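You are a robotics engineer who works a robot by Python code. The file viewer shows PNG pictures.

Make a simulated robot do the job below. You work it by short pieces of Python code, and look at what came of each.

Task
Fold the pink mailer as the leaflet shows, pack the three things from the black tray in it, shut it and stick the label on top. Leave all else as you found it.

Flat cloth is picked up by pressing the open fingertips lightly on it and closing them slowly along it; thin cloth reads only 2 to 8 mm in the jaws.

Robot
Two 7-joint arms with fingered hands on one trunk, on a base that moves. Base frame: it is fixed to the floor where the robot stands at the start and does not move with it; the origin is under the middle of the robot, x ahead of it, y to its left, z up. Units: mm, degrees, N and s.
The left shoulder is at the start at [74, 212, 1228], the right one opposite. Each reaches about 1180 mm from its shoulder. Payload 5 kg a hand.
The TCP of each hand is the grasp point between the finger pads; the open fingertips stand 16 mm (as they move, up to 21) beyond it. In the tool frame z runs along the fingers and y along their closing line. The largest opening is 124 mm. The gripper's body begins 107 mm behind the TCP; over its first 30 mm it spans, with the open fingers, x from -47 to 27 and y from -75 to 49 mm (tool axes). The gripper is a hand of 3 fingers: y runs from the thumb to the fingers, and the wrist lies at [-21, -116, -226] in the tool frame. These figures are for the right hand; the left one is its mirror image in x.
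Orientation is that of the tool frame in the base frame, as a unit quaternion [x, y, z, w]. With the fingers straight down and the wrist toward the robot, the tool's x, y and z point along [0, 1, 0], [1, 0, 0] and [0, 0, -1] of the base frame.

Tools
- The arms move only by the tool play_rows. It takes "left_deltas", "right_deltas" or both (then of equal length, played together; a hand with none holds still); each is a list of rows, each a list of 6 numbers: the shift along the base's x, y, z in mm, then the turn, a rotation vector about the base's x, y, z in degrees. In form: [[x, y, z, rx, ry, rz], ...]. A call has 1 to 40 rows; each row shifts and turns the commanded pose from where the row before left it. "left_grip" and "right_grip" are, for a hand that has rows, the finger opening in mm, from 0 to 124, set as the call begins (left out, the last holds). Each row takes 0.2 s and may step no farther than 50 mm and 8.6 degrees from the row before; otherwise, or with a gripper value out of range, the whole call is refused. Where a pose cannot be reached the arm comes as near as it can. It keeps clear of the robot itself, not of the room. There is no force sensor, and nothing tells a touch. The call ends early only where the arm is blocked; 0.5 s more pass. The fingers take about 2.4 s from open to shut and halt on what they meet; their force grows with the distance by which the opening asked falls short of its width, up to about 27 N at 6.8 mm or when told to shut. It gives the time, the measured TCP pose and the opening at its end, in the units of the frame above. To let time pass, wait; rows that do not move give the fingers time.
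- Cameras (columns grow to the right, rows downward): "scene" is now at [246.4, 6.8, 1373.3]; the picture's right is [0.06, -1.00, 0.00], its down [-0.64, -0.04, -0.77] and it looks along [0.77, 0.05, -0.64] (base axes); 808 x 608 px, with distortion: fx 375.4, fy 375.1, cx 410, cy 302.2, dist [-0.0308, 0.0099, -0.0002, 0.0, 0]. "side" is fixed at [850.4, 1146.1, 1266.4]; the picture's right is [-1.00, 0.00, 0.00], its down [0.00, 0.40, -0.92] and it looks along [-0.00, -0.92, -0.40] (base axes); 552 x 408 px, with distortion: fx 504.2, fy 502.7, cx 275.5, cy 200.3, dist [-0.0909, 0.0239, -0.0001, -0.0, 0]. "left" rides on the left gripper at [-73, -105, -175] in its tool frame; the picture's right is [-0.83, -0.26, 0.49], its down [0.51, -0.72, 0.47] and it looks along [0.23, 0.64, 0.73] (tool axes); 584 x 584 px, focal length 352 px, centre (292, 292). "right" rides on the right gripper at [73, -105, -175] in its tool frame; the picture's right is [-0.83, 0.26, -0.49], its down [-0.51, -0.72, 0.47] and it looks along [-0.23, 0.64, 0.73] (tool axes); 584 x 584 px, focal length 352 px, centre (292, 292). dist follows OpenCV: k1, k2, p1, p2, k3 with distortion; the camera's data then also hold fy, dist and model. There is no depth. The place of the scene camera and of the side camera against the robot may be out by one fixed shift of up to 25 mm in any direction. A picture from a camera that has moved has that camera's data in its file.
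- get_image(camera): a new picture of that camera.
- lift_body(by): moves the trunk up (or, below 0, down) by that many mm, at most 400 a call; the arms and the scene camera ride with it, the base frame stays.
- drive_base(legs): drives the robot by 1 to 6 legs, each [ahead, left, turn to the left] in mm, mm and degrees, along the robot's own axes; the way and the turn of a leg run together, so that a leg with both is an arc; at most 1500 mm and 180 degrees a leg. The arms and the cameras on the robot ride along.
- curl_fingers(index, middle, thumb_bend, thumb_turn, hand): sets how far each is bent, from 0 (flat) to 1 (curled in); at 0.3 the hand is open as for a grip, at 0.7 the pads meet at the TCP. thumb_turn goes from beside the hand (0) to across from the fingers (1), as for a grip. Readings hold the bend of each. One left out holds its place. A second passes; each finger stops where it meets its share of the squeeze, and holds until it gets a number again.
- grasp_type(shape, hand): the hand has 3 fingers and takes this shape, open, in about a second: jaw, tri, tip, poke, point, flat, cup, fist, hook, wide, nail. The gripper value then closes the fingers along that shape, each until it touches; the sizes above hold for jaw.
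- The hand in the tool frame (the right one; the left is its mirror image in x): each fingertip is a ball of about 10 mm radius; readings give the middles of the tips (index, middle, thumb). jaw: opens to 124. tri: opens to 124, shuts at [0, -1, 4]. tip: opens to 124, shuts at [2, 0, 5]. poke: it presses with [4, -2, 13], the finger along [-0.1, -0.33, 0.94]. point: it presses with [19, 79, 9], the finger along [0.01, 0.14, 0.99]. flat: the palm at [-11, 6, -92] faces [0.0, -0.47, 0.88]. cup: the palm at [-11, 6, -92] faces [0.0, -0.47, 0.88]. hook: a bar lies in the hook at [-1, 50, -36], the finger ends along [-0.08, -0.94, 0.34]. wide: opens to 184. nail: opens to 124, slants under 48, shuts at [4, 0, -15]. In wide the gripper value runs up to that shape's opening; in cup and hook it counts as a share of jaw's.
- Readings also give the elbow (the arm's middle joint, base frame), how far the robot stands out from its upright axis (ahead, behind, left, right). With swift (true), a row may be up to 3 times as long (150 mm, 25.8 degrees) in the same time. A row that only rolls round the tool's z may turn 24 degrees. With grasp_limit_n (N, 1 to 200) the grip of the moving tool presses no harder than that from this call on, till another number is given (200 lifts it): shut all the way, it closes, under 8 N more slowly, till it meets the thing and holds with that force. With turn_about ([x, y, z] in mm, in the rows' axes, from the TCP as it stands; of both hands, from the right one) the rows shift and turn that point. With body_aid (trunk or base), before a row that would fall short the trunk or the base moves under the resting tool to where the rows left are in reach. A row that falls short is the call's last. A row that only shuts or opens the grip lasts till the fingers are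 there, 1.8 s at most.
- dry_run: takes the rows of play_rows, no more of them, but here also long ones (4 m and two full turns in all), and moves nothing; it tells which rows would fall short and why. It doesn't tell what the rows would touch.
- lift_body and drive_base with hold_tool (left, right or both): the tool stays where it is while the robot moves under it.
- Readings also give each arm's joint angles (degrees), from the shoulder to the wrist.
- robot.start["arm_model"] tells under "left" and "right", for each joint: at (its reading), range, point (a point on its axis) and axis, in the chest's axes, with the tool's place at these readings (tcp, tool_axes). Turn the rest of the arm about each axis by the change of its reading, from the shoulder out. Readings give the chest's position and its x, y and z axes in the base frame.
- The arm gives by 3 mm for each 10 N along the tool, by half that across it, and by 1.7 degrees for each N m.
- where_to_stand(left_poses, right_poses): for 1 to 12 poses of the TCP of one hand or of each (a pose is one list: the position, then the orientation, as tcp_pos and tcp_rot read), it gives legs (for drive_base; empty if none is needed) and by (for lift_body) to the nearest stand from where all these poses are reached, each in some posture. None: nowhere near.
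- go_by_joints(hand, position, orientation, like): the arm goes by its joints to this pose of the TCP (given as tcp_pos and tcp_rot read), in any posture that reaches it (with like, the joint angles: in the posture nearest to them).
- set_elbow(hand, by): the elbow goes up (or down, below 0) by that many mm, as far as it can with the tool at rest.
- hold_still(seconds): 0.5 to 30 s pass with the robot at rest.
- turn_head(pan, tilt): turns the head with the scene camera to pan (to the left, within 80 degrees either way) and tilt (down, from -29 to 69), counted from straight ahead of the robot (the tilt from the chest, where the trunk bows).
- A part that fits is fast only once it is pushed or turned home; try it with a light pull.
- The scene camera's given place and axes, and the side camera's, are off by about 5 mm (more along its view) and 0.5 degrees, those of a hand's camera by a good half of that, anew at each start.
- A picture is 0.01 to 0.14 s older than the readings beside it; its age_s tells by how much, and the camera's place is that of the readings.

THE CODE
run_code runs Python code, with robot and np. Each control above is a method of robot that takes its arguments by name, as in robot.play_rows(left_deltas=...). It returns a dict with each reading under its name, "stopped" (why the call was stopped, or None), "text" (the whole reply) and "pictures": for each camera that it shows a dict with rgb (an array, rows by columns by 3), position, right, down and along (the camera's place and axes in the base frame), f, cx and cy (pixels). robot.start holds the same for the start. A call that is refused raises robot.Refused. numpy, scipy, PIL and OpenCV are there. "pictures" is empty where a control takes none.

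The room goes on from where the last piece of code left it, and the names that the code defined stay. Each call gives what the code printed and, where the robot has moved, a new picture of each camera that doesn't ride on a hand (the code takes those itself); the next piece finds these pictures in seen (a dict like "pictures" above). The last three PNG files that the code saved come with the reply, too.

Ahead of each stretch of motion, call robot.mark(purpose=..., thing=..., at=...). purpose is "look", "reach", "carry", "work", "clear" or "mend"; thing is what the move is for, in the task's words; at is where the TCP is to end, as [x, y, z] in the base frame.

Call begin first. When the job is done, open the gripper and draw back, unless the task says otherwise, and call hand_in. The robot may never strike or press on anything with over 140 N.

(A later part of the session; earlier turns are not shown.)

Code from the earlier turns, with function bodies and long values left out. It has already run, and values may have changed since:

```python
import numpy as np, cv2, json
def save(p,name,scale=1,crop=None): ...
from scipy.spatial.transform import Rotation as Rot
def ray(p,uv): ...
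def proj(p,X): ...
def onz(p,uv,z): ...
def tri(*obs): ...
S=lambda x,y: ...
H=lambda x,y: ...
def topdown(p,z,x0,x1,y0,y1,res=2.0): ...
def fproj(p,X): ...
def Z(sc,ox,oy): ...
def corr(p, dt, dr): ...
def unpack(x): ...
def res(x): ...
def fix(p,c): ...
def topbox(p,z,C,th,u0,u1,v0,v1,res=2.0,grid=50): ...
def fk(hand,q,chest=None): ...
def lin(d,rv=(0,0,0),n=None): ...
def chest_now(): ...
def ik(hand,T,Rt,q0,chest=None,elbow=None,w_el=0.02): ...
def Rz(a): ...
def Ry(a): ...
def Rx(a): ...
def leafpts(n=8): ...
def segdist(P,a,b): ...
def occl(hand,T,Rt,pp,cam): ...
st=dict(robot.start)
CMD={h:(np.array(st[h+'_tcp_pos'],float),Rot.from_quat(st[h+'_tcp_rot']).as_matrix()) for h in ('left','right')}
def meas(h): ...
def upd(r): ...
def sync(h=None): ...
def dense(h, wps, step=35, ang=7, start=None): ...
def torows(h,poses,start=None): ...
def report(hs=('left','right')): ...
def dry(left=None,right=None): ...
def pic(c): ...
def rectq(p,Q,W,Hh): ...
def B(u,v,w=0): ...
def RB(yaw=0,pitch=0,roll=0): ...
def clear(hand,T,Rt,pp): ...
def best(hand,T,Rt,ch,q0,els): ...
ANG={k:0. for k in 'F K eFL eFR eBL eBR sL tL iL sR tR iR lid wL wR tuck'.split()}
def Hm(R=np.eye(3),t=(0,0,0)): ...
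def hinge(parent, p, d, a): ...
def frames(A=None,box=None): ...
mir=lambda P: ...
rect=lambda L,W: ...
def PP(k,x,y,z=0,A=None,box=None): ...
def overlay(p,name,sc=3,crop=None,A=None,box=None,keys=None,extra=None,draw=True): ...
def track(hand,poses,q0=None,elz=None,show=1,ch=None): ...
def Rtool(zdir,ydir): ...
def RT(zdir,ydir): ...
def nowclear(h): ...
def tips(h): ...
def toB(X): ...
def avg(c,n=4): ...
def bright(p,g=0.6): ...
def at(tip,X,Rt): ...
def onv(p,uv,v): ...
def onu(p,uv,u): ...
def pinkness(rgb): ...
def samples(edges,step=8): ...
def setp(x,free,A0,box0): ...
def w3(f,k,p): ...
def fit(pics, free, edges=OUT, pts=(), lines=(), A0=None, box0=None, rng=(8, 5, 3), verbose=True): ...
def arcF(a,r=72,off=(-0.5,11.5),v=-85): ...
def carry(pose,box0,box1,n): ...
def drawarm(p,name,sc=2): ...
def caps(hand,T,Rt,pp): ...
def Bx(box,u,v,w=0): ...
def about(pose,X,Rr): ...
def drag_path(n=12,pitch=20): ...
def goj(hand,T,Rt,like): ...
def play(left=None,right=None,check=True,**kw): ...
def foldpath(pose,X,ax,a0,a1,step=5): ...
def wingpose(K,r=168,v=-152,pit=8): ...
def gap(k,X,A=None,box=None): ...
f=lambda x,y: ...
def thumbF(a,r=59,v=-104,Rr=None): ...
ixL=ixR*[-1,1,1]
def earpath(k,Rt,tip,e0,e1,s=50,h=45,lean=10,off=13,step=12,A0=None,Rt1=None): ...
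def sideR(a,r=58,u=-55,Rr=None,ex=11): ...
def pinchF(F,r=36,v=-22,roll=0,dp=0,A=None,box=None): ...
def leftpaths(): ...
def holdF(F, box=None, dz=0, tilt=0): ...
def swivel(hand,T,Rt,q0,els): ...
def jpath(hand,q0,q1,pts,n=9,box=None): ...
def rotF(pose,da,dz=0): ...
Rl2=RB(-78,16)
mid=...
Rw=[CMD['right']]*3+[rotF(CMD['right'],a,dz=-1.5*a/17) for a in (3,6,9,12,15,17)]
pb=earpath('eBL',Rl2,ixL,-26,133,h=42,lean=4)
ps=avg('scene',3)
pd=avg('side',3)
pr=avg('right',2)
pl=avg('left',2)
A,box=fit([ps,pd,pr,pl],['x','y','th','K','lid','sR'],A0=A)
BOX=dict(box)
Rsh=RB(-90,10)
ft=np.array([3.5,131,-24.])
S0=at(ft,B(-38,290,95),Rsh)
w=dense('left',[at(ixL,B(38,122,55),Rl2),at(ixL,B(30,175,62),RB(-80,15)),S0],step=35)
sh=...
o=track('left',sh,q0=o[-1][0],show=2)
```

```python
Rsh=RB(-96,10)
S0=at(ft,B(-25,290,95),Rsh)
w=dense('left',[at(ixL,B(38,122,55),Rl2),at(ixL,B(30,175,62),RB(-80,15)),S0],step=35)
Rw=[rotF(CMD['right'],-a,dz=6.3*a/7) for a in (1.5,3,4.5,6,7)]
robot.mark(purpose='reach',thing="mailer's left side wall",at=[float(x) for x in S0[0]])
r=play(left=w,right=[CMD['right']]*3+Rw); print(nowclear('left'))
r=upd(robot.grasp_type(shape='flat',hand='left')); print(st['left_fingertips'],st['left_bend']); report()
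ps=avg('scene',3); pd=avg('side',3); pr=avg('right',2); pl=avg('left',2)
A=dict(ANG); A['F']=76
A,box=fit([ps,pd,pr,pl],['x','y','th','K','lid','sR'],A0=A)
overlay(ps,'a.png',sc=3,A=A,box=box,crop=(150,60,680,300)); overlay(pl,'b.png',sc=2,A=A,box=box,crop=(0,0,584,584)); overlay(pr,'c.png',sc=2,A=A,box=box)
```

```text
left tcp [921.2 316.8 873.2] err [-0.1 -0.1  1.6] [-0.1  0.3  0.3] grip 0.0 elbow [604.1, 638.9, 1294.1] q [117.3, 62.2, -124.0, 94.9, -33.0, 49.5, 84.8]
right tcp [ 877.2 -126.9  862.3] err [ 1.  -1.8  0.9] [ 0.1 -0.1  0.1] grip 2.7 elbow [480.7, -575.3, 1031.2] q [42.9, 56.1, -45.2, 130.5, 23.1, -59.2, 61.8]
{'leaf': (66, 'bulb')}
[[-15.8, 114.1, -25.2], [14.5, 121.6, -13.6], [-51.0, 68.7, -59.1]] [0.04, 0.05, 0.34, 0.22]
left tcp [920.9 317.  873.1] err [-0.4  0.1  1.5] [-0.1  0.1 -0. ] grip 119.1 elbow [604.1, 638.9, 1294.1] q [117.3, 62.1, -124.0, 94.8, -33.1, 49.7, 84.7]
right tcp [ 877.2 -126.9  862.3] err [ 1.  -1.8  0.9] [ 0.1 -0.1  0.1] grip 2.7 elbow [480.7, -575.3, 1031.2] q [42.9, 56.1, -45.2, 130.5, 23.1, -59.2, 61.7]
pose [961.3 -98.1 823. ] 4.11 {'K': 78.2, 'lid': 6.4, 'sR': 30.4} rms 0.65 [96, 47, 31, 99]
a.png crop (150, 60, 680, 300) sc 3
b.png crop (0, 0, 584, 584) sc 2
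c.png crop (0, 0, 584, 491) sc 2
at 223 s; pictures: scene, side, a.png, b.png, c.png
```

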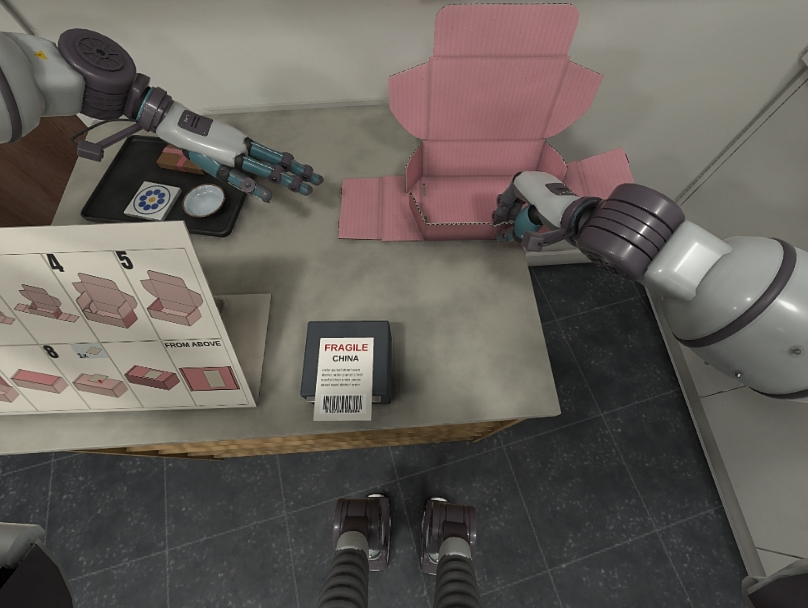

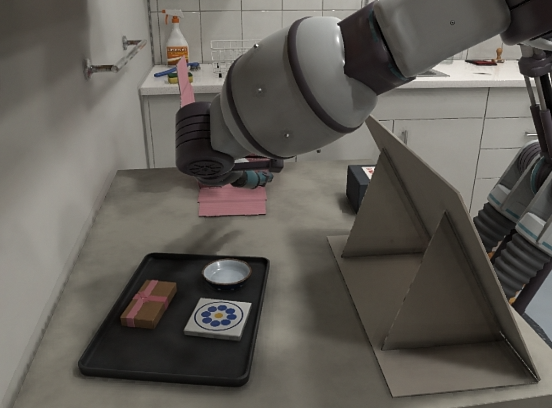

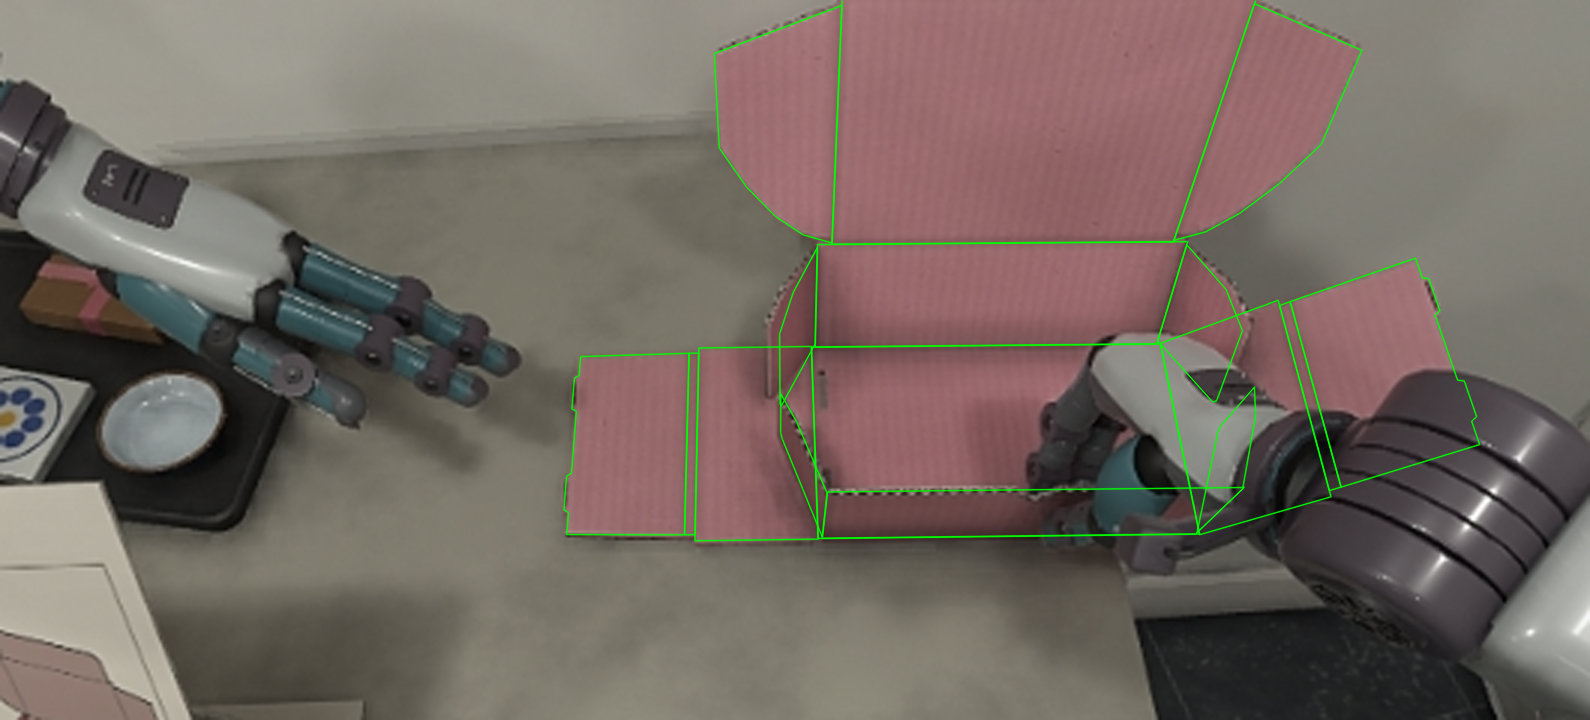

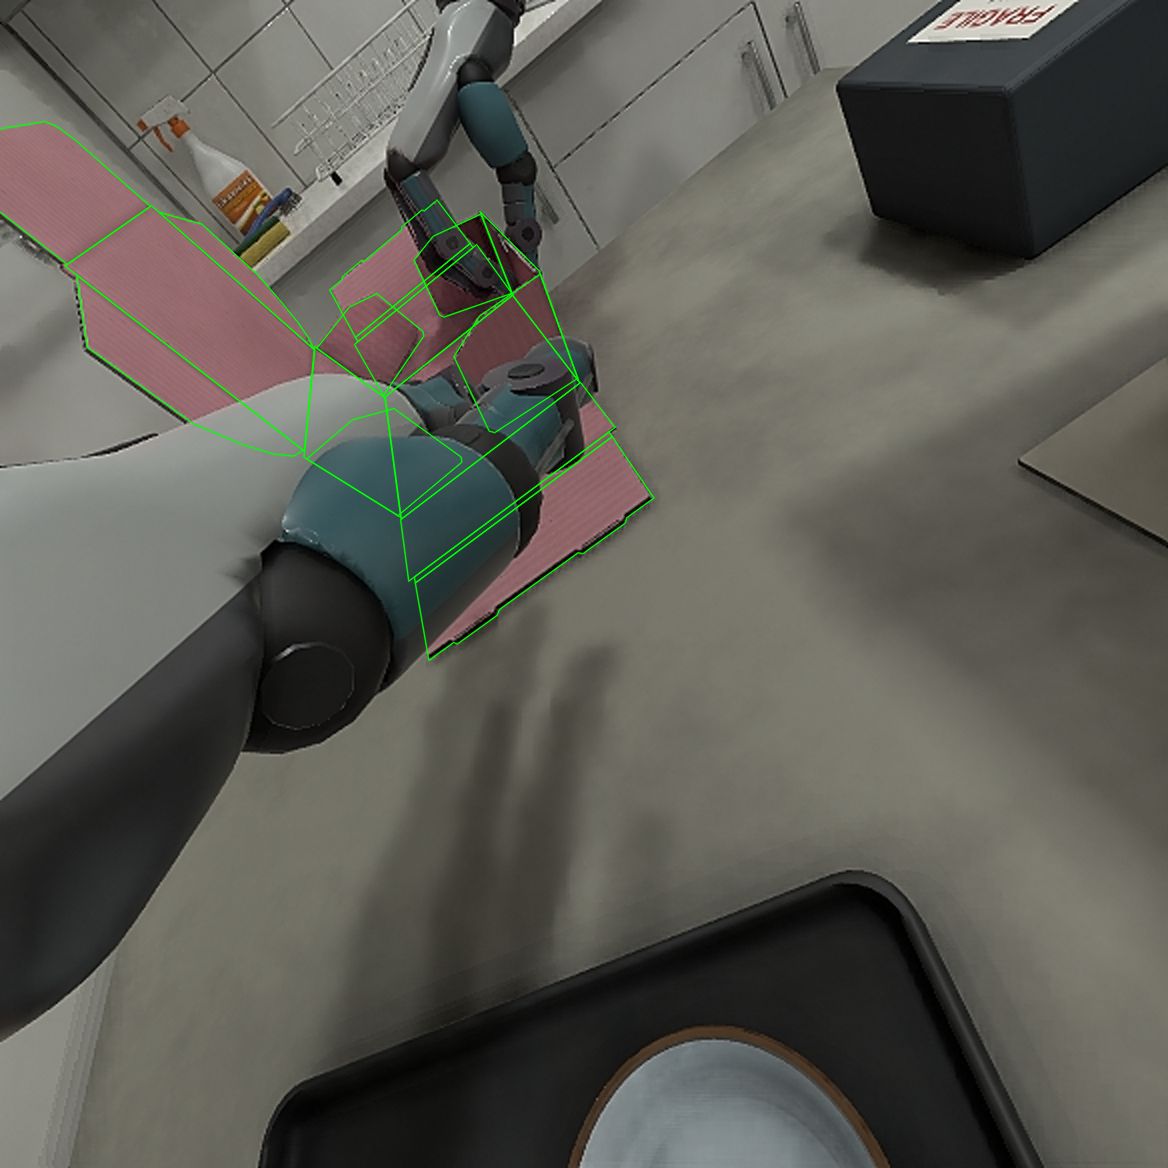

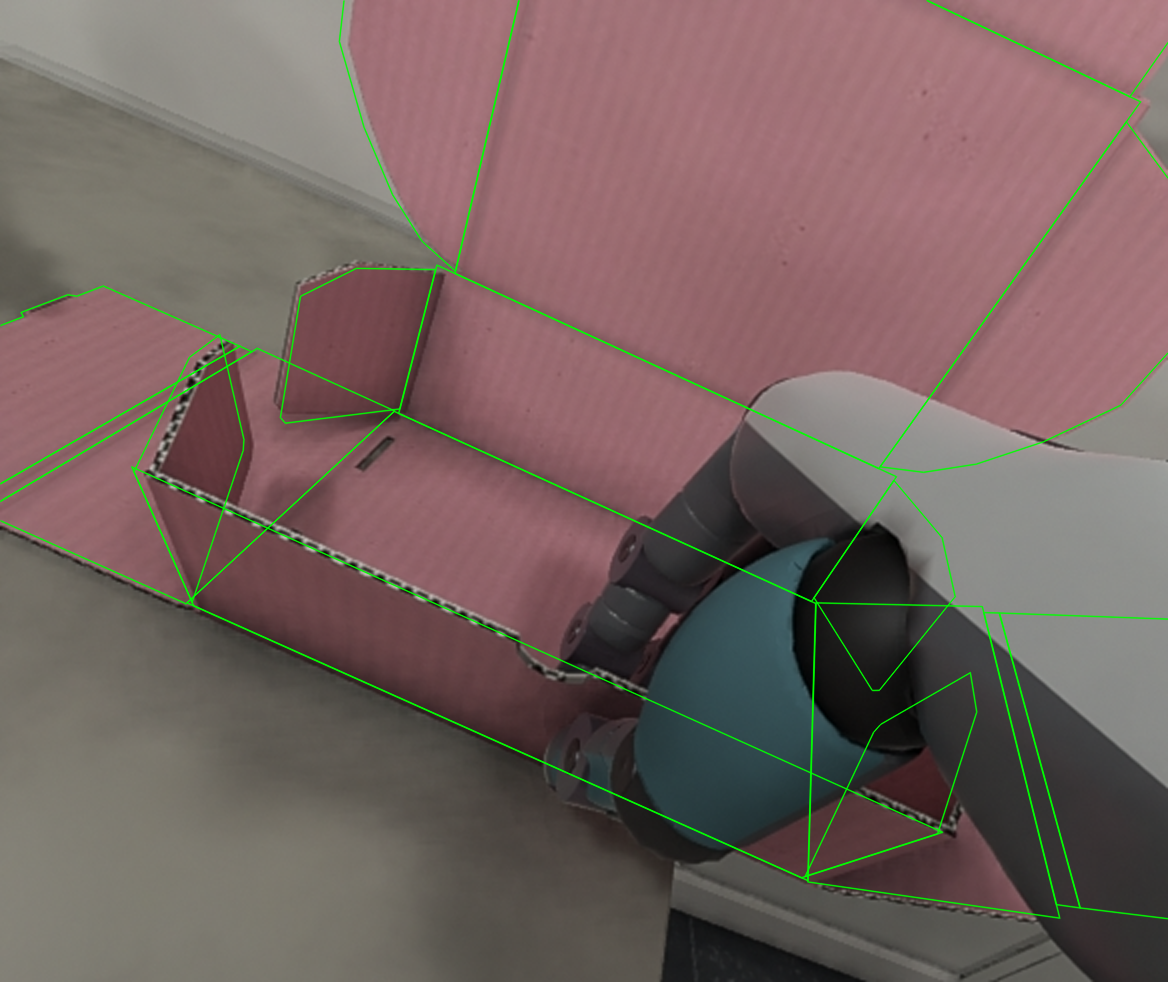

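```python
r=robot.get_image(camera='side'); print([k for k in r]); upd(r); print(st['left_fingertips'],st['left_bend'])
BOX=dict(box); ANG.update(F=76,K=77.5,lid=7,eBL=67)
print([toB(t).round(1) for t in tips('left')])
```

```text
['stopped', 'text', 'taken', 'pictures']
[[-15.8, 114.1, -25.2], [14.5, 121.6, -13.6], [-51.0, 68.7, -59.1]] [0.04, 0.05, 0.34, 0.22]
[array([-38.7, 311.5,  95. ]), array([ -9.7, 298.7,  84.8]), array([-67.7, 365.9, 120.4])]
at 223 s; pictures: none, as the robot has not moved
```

```python
NEUT=CMD['right']
edgeP=np.array([962.,-159.,820.5]); edgeD=Rz(7.6)[:,0]
def tiltR(t,pose=None): return about(pose or NEUT,edgeP,Rot.from_rotvec(edgeD*np.radians(t)).as_matrix())
robot.mark(purpose='work',thing="mailer's left side wall",at=[float(x) for x in at(ft,B(-25,128,62),Rsh)[0]])
r=play(left=dense('left',[at(ft,B(-25,292,36),Rsh)],step=15),right=[tiltR(t) for t in (2,4,6,8)]); print(nowclear('left'))
print(st['left_fingertips'],st['left_bend'],[toB(t).round(1) for t in tips('left')])
ps=avg('scene',3); pd=avg('side',3); pr=avg('right',2); pl=avg('left',2)
def tilted(t,box=None):
    box=dict(box or BOX); M=np.linalg.inv(Hm(Rz(box['th']),box['C'])); Rr=Rot.from_rotvec(edgeD*np.radians(t)).as_matrix()
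    box['tilt']=M@Hm(Rr,edgeP-Rr@edgeP)@np.linalg.inv(M); return box
bt=tilted(8)
overlay(ps,'a.png',sc=3,box=bt,crop=(150,60,680,300)); overlay(pl,'b.png',sc=2,box=bt,crop=(0,0,584,450)); overlay(pr,'c.png',sc=2,box=bt)
```

```text
left tcp [917.1 314.5 812.6] err [-0.3 -1.8 -0. ] [ 0.   0.1 -0. ] grip 119.1 elbow [616.5, 630.7, 1262.1] q [110.4, 60.1, -122.5, 91.5, -31.7, 47.1, 79.8]
right tcp [ 876.8 -130.9  867.1] err [-0.2  0.3 -0.2] [-0.2 -0.4 -0. ] grip 1.0 elbow [463.1, -591.5, 1046.7] q [40.2, 59.2, -42.4, 129.3, 28.3, -50.2, 63.7]
{'leaf': (48, 'bulb')}
[[-15.0, 118.5, -29.6], [14.9, 131.4, -24.3], [-51.6, 69.0, -58.2]] [0.0, 0.0, 0.7, 0.0] [array([-42.3, 305.6,  39.3]), array([-14.1, 288.6,  36.3]), array([-72.4, 363.1,  59. ])]
a.png crop (150, 60, 680, 300) sc 3
b.png crop (0, 0, 584, 450) sc 2
c.png crop (0, 0, 584, 494) sc 2
at 225 s; pictures: scene, side, a.png, b.png, c.png
```

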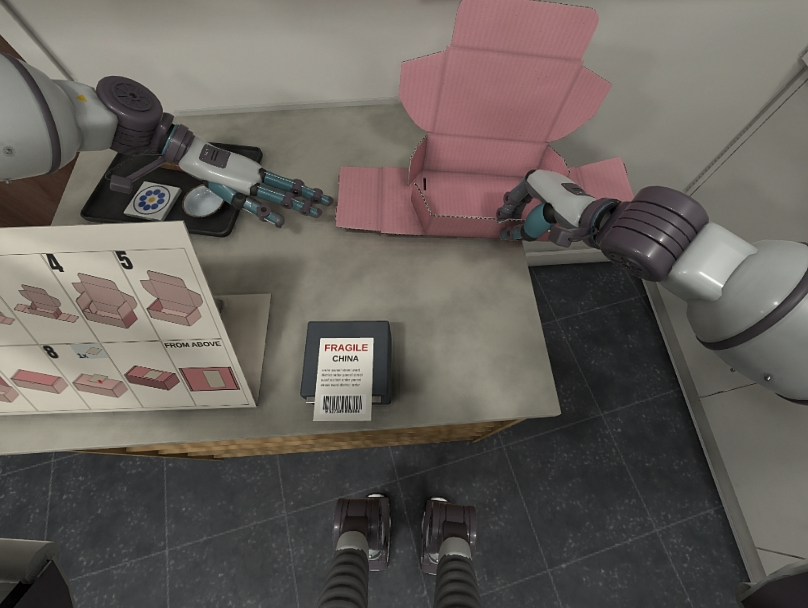

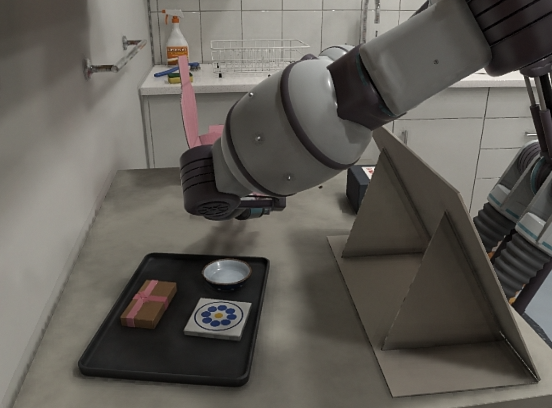

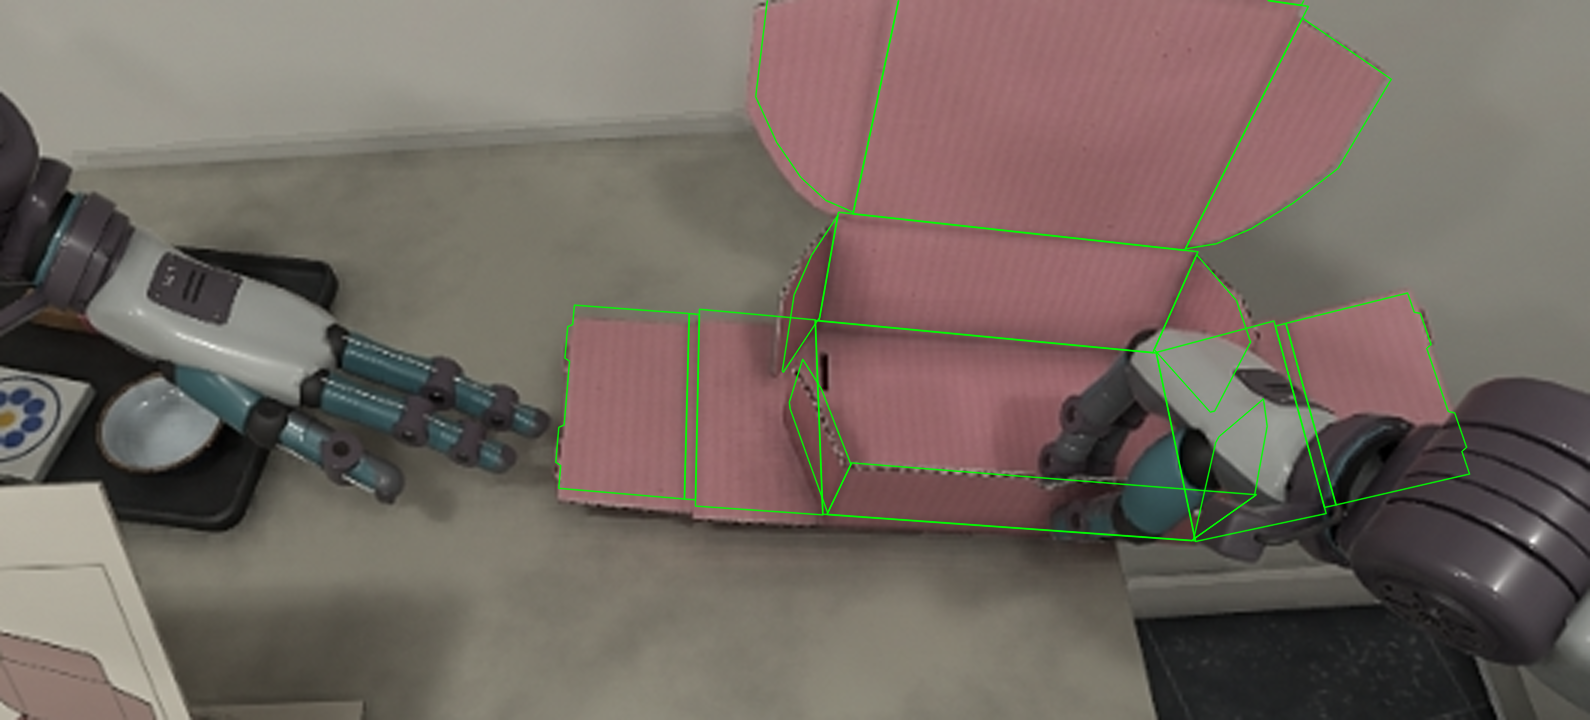

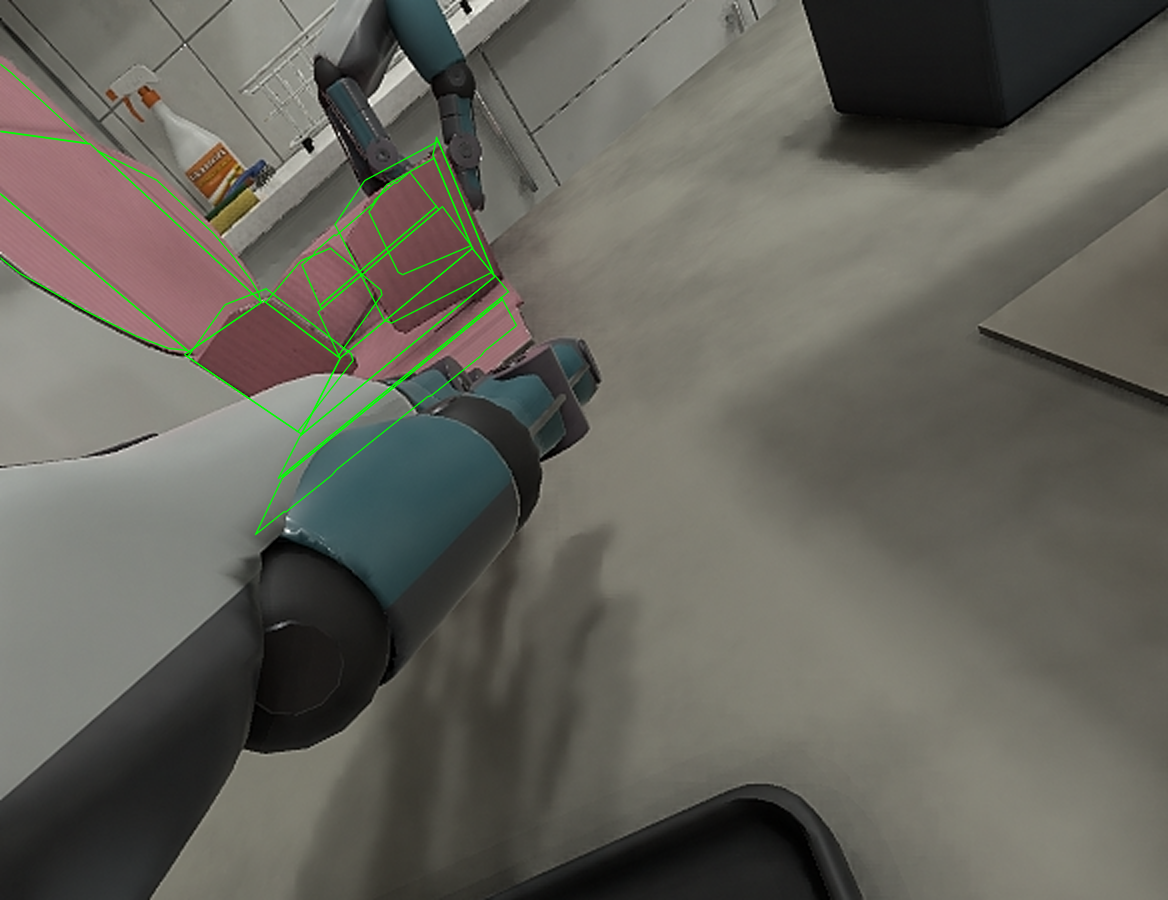

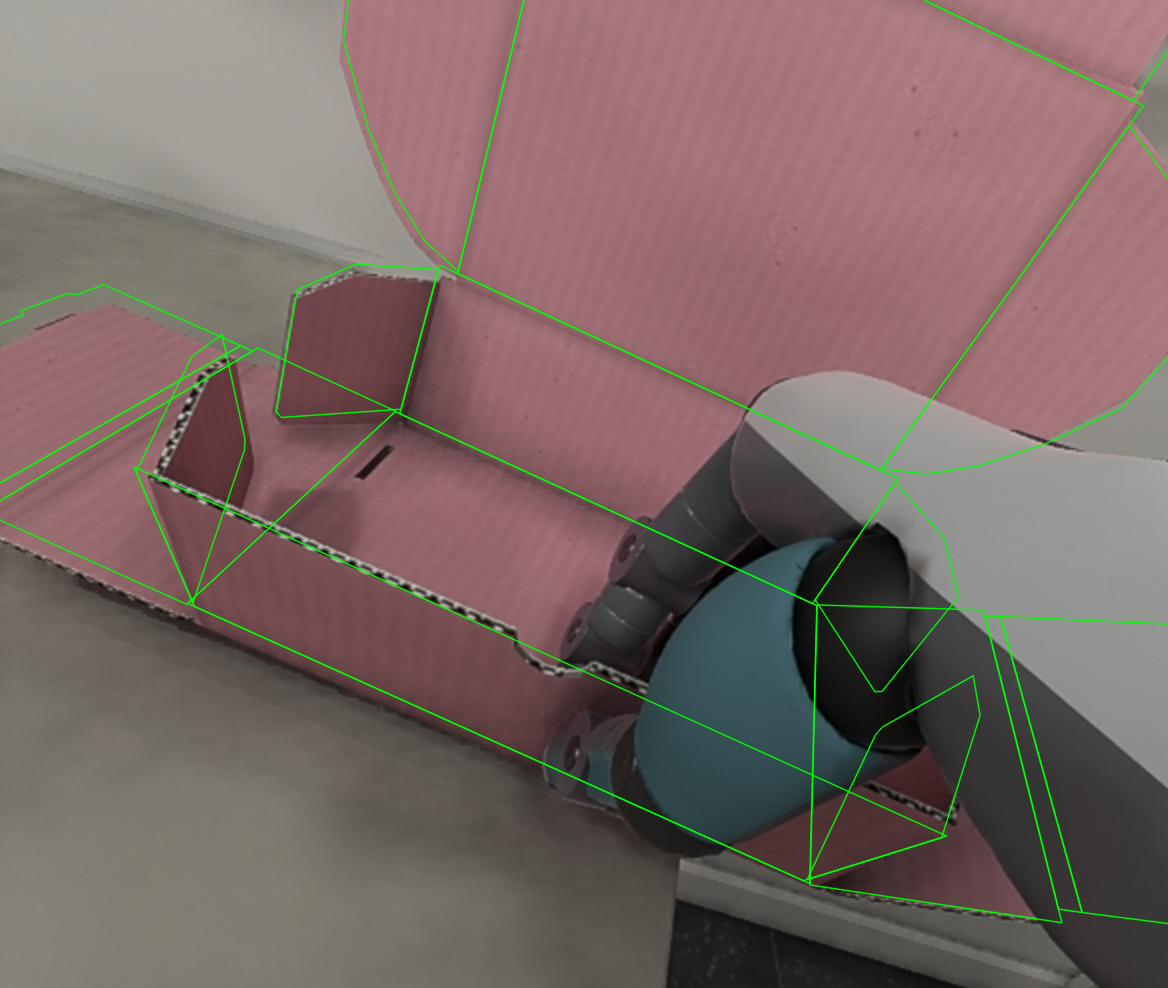

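```python
X,e=tri((ps,(150+560/3,60+500/3)),(pl,(530/2,339/2))); print(toB(X).round(1),e)
X,e=tri((ps,(150+574/3,60+320/3)),(pr,(108/2,305/2))); print(toB(X).round(1),e)
fm=np.array([14.9,131.4,-24.3])
def wallL(a,r=62,u=-25,off=13,tip=None,Rr=None):
    a_=np.radians(a); return at(fm if tip is None else tip,B(u,118.5+r*np.cos(a_)+off*np.sin(a_),r*np.sin(a_)-off*np.cos(a_)),Rsh if Rr is None else Rr)
s1=dense('left',[at(fm,B(-18,284,11),Rsh),at(fm,B(-22,252,11),Rsh,),at(fm,B(-25,234,26),Rsh)],step=16)
s2=dense('left',[at(fm,B(-25,215,36),Rsh),at(fm,B(-25,190,37),Rsh),wallL(48)],start=s1[-1],step=14)
o=track('left',s1+s2,show=2)
```

```text
[-73.3 270.1  38.2] [0.7, 0.7]
[ 71.2 271.5  33.9] [1.2, 1.2]
0 [916. 313. 800.] [ 109.   59. -123.   91.  -31.   46.   79.] 0.0 [ 621.  628. 1258.] {'leaf': (46, 'bulb')}
2 [913. 299. 787.] [ 108.   58. -123.   91.  -31.   44.   79.] 0.0 [ 628.  623. 1251.] {'leaf': (44, 'bulb')}
4 [912. 277. 787.] [ 108.   57. -122.   93.  -32.   42.   80.] 0.0 [ 635.  618. 1250.] {'leaf': (46, 'bulb')}
6 [910. 259. 802.] [ 109.   57. -122.   95.  -34.   41.   84.] 0.0 [ 638.  616. 1257.] {'leaf': (47, 'bulb')}
8 [912. 240. 812.] [ 110.   56. -122.   96.  -35.   40.   86.] 0.0 [ 644.  612. 1260.] {'leaf': (51, 'bulb')}
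10 [913. 215. 813.] [ 110.   54. -121.   97.  -36.   38.   89.] 0.0 [ 656.  603. 1259.] {'leaf': (55, 'bulb')}
12 [915. 195. 814.] [ 109.   53. -121.   98.  -37.   37.   91.] 0.0 [ 666.  594. 1257.] {'leaf': (58, 'bulb')}
at 225 s; pictures: none, as the robot has not moved
```

```python
s1=dense('left',[at(fm,B(-18,284,11),Rsh),at(fm,B(-22,254,11),Rsh,),at(fm,B(-25,245,34),Rsh),at(fm,B(-25,226,42),Rsh)],step=16)
print(len(s1))
Rw=[CMD['right']]*5+[tiltR(t) for t in (6,4,2,0)]+[(NEUT[0]+[0,0,-d],NEUT[1]) for d in (3,5.5)]
s2=dense('left',[at(fm,B(-25,205,42),Rsh)],start=s1[-1],step=11)
r=play(left=s1+s2,right=Rw); print(nowclear('left'))
ps=avg('scene',3); pd=avg('side',3); pr=avg('right',2); pl=avg('left',2)
A=dict(ANG); A.update(sL=28,tL=8,iL=8)
A,box=fit([ps,pr,pl],['x','y','th','K','lid','sR','sL','tL'],A0=A,rng=(12,8,5,3))
overlay(ps,'a.png',sc=3,A=A,box=box,crop=(150,60,680,300)); overlay(pl,'b.png',sc=2,A=A,box=box,crop=(0,0,584,450)); overlay(pr,'c.png',sc=2,A=A,box=box)
```

```text
8
left tcp [911.6 230.5 817.5] err [-0.7  0.2 -0.8] [0.  0.1 0.1] grip 119.1 elbow [650.8, 604.4, 1270.4] q [112.1, 54.9, -124.4, 97.1, -33.2, 38.8, 86.5]
right tcp [ 877.2 -126.2  861.5] err [ 1.  -1.1  5.6] [ 0.4 -0.5 -0. ] grip 1.6 elbow [480.1, -573.8, 1027.7] q [42.1, 55.9, -44.6, 130.6, 22.6, -58.9, 61.8]
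{'leaf': (55, 'bulb')}
pose [962.4 -96.5 823. ] 3.03 {'K': 79.4, 'lid': 6.4, 'sR': 31.0, 'sL': 27.2, 'tL': 6.8} rms 0.65 [93, 30, 55]
a.png crop (150, 60, 680, 300) sc 3
b.png crop (0, 0, 584, 450) sc 2
c.png crop (0, 0, 584, 492) sc 2
at 227 s; pictures: scene, side, a.png, b.png, c.png
```

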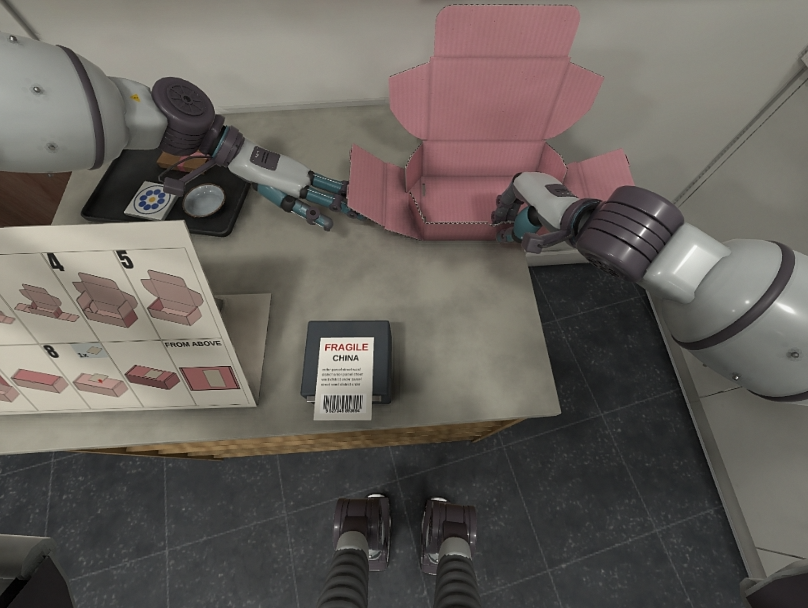

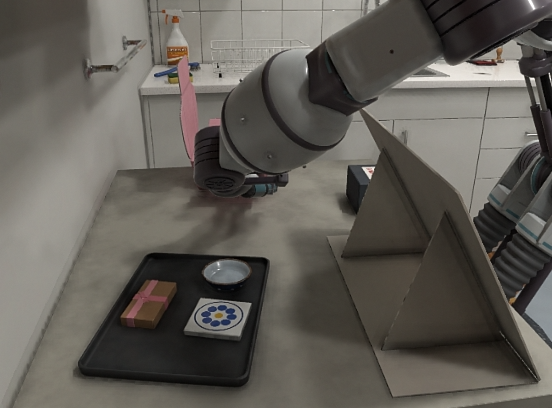

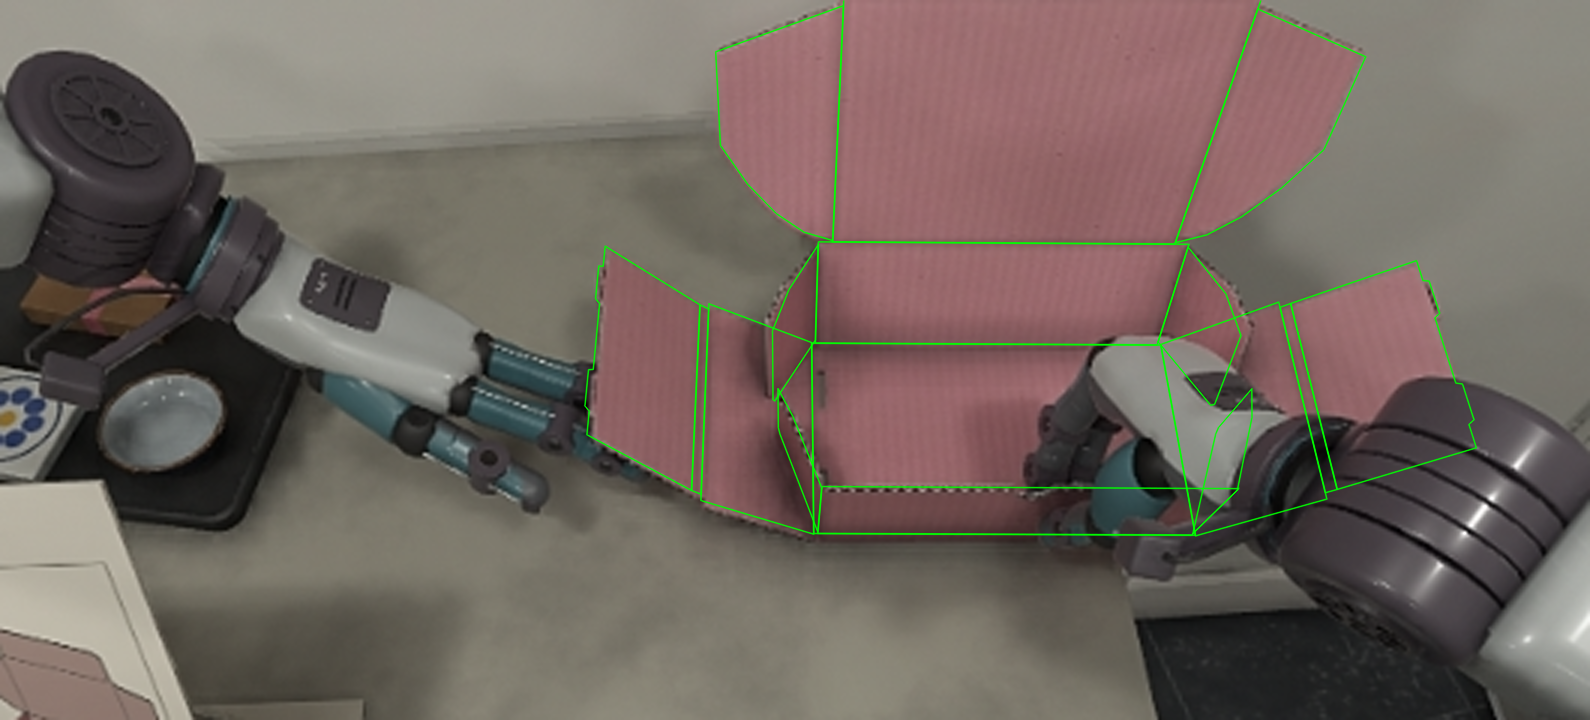

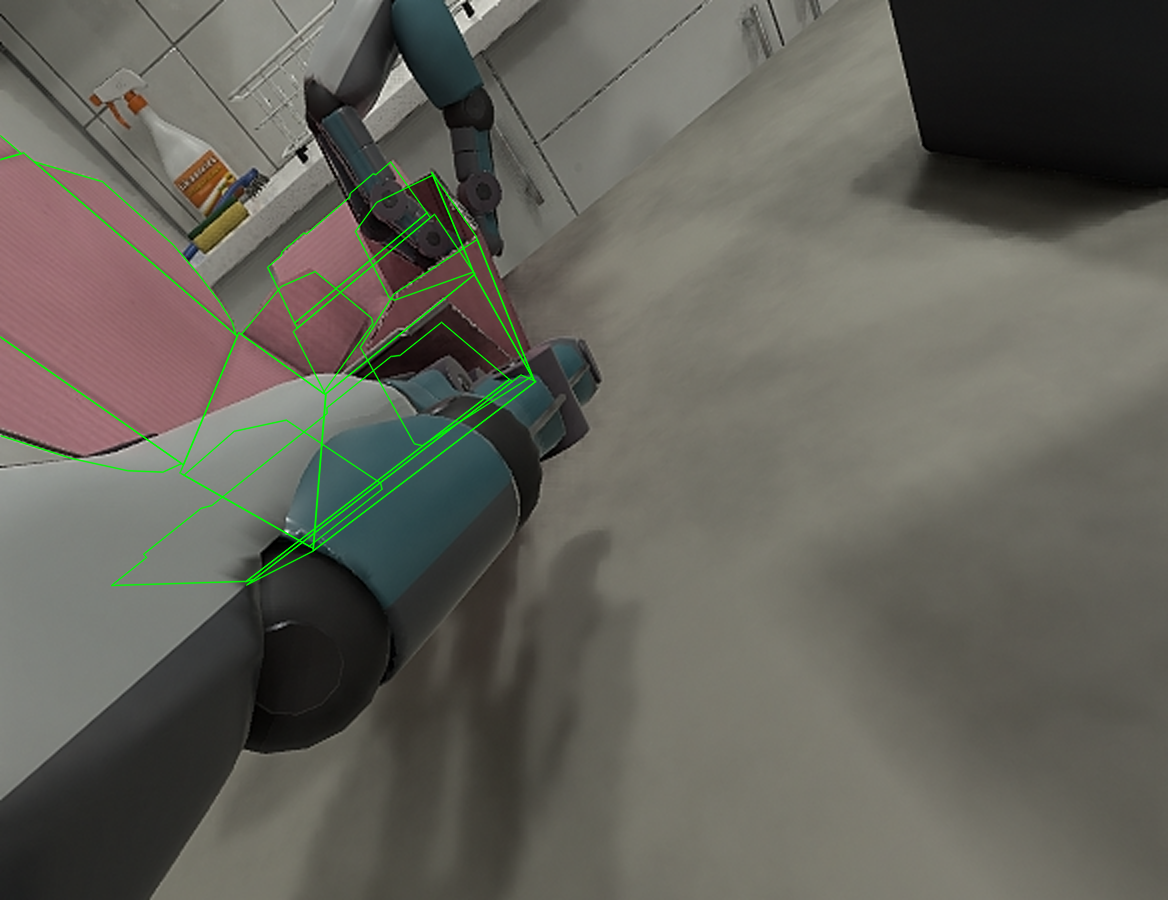

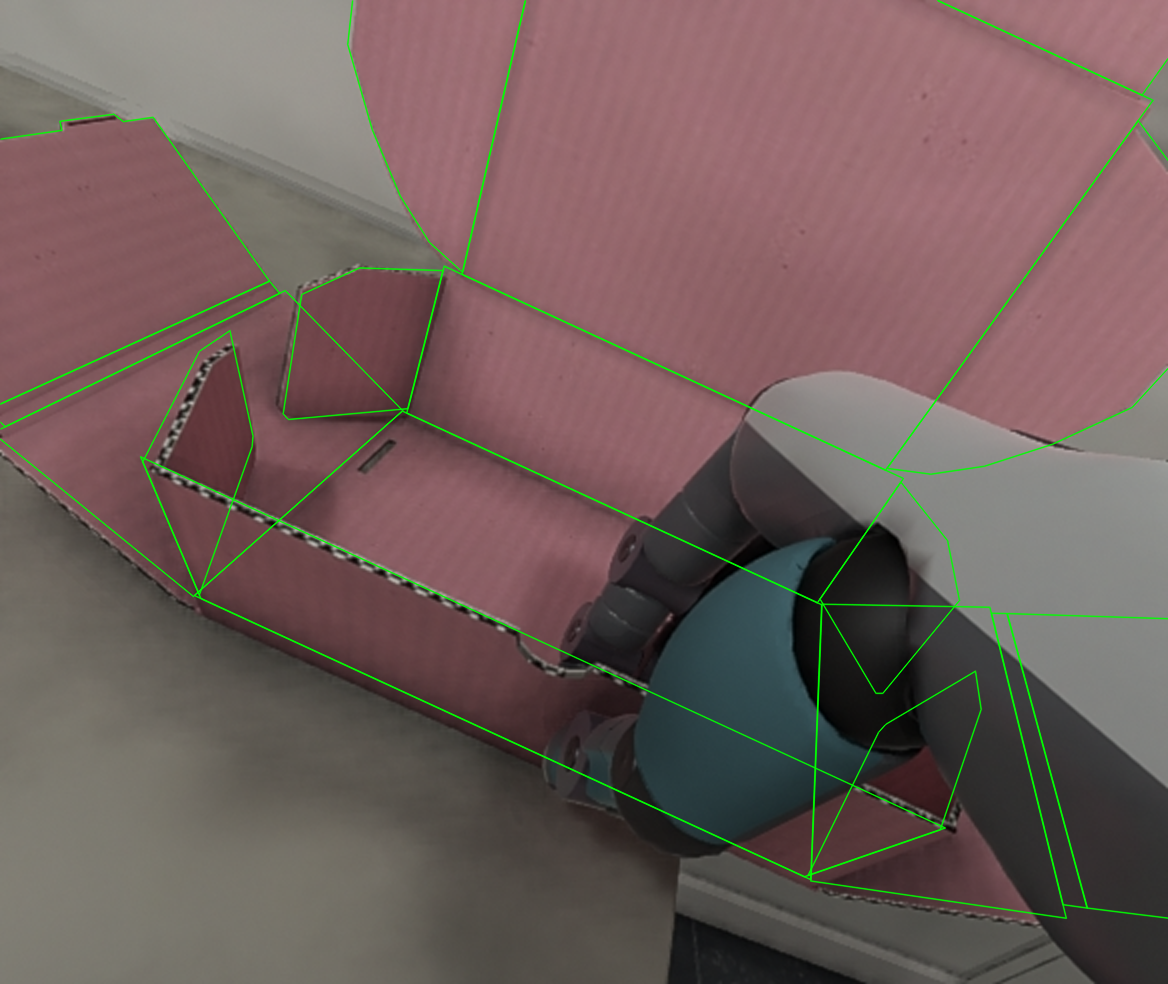

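```python
s3=dense('left',[at(fm,B(-25,186,39),Rsh)],step=10)+[wallL(a,r=64) for a in (46,52,58,65,72,79,85,90)]
Hp=CMD['right']
Rw=[Hp]*6+[rotF(Hp,a,dz=-a/8) for a in (2,4,6,8)]
r=play(left=s3,right=Rw); print(nowclear('left'))
print(st['left_fingertips'],[toB(t).round(1) for t in tips('left')])
ps=avg('scene',3); pd=avg('side',3); pr=avg('right',2); pl=avg('left',2)
A=dict(ANG); A.update(sL=88,tL=4,iL=4,eFL=89,eBL=89,F=84,K=75)
overlay(ps,'a.png',sc=4,A=A,crop=(300,60,680,300)); overlay(pl,'b.png',sc=2,A=A,crop=(0,0,584,450)); overlay(pr,'c.png',sc=2,A=A)
```

```text
left tcp [917.1 157.7 838.7] err [-0.4  0.7 -1.6] [-0.1  0.1 -0. ] grip 119.1 elbow [690.0, 576.2, 1283.5] q [114.6, 49.2, -125.0, 100.1, -34.3, 33.5, 93.7]
right tcp [ 881.2 -125.2  864.3] err [ 0.1 -0.5  8.3] [ 0.4 -0.6 -0.1] grip 1.6 elbow [507.3, -566.9, 1029.9] q [47.4, 54.3, -45.5, 127.8, 33.6, -64.9, 58.4]
{'leaf': (74, 'bulb')}
[[-15.0, 118.5, -29.6], [14.9, 133.4, -28.9], [-51.6, 69.0, -58.2]] [array([-53.5, 149.3,  65.7]), array([-25.5, 131.1,  67.5]), array([-83.6, 206.9,  85.2])]
a.png crop (300, 60, 680, 300) sc 4
b.png crop (0, 0, 584, 450) sc 2
c.png crop (39, 0, 584, 510) sc 2
at 230 s; pictures: scene, side, a.png, b.png, c.png
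```

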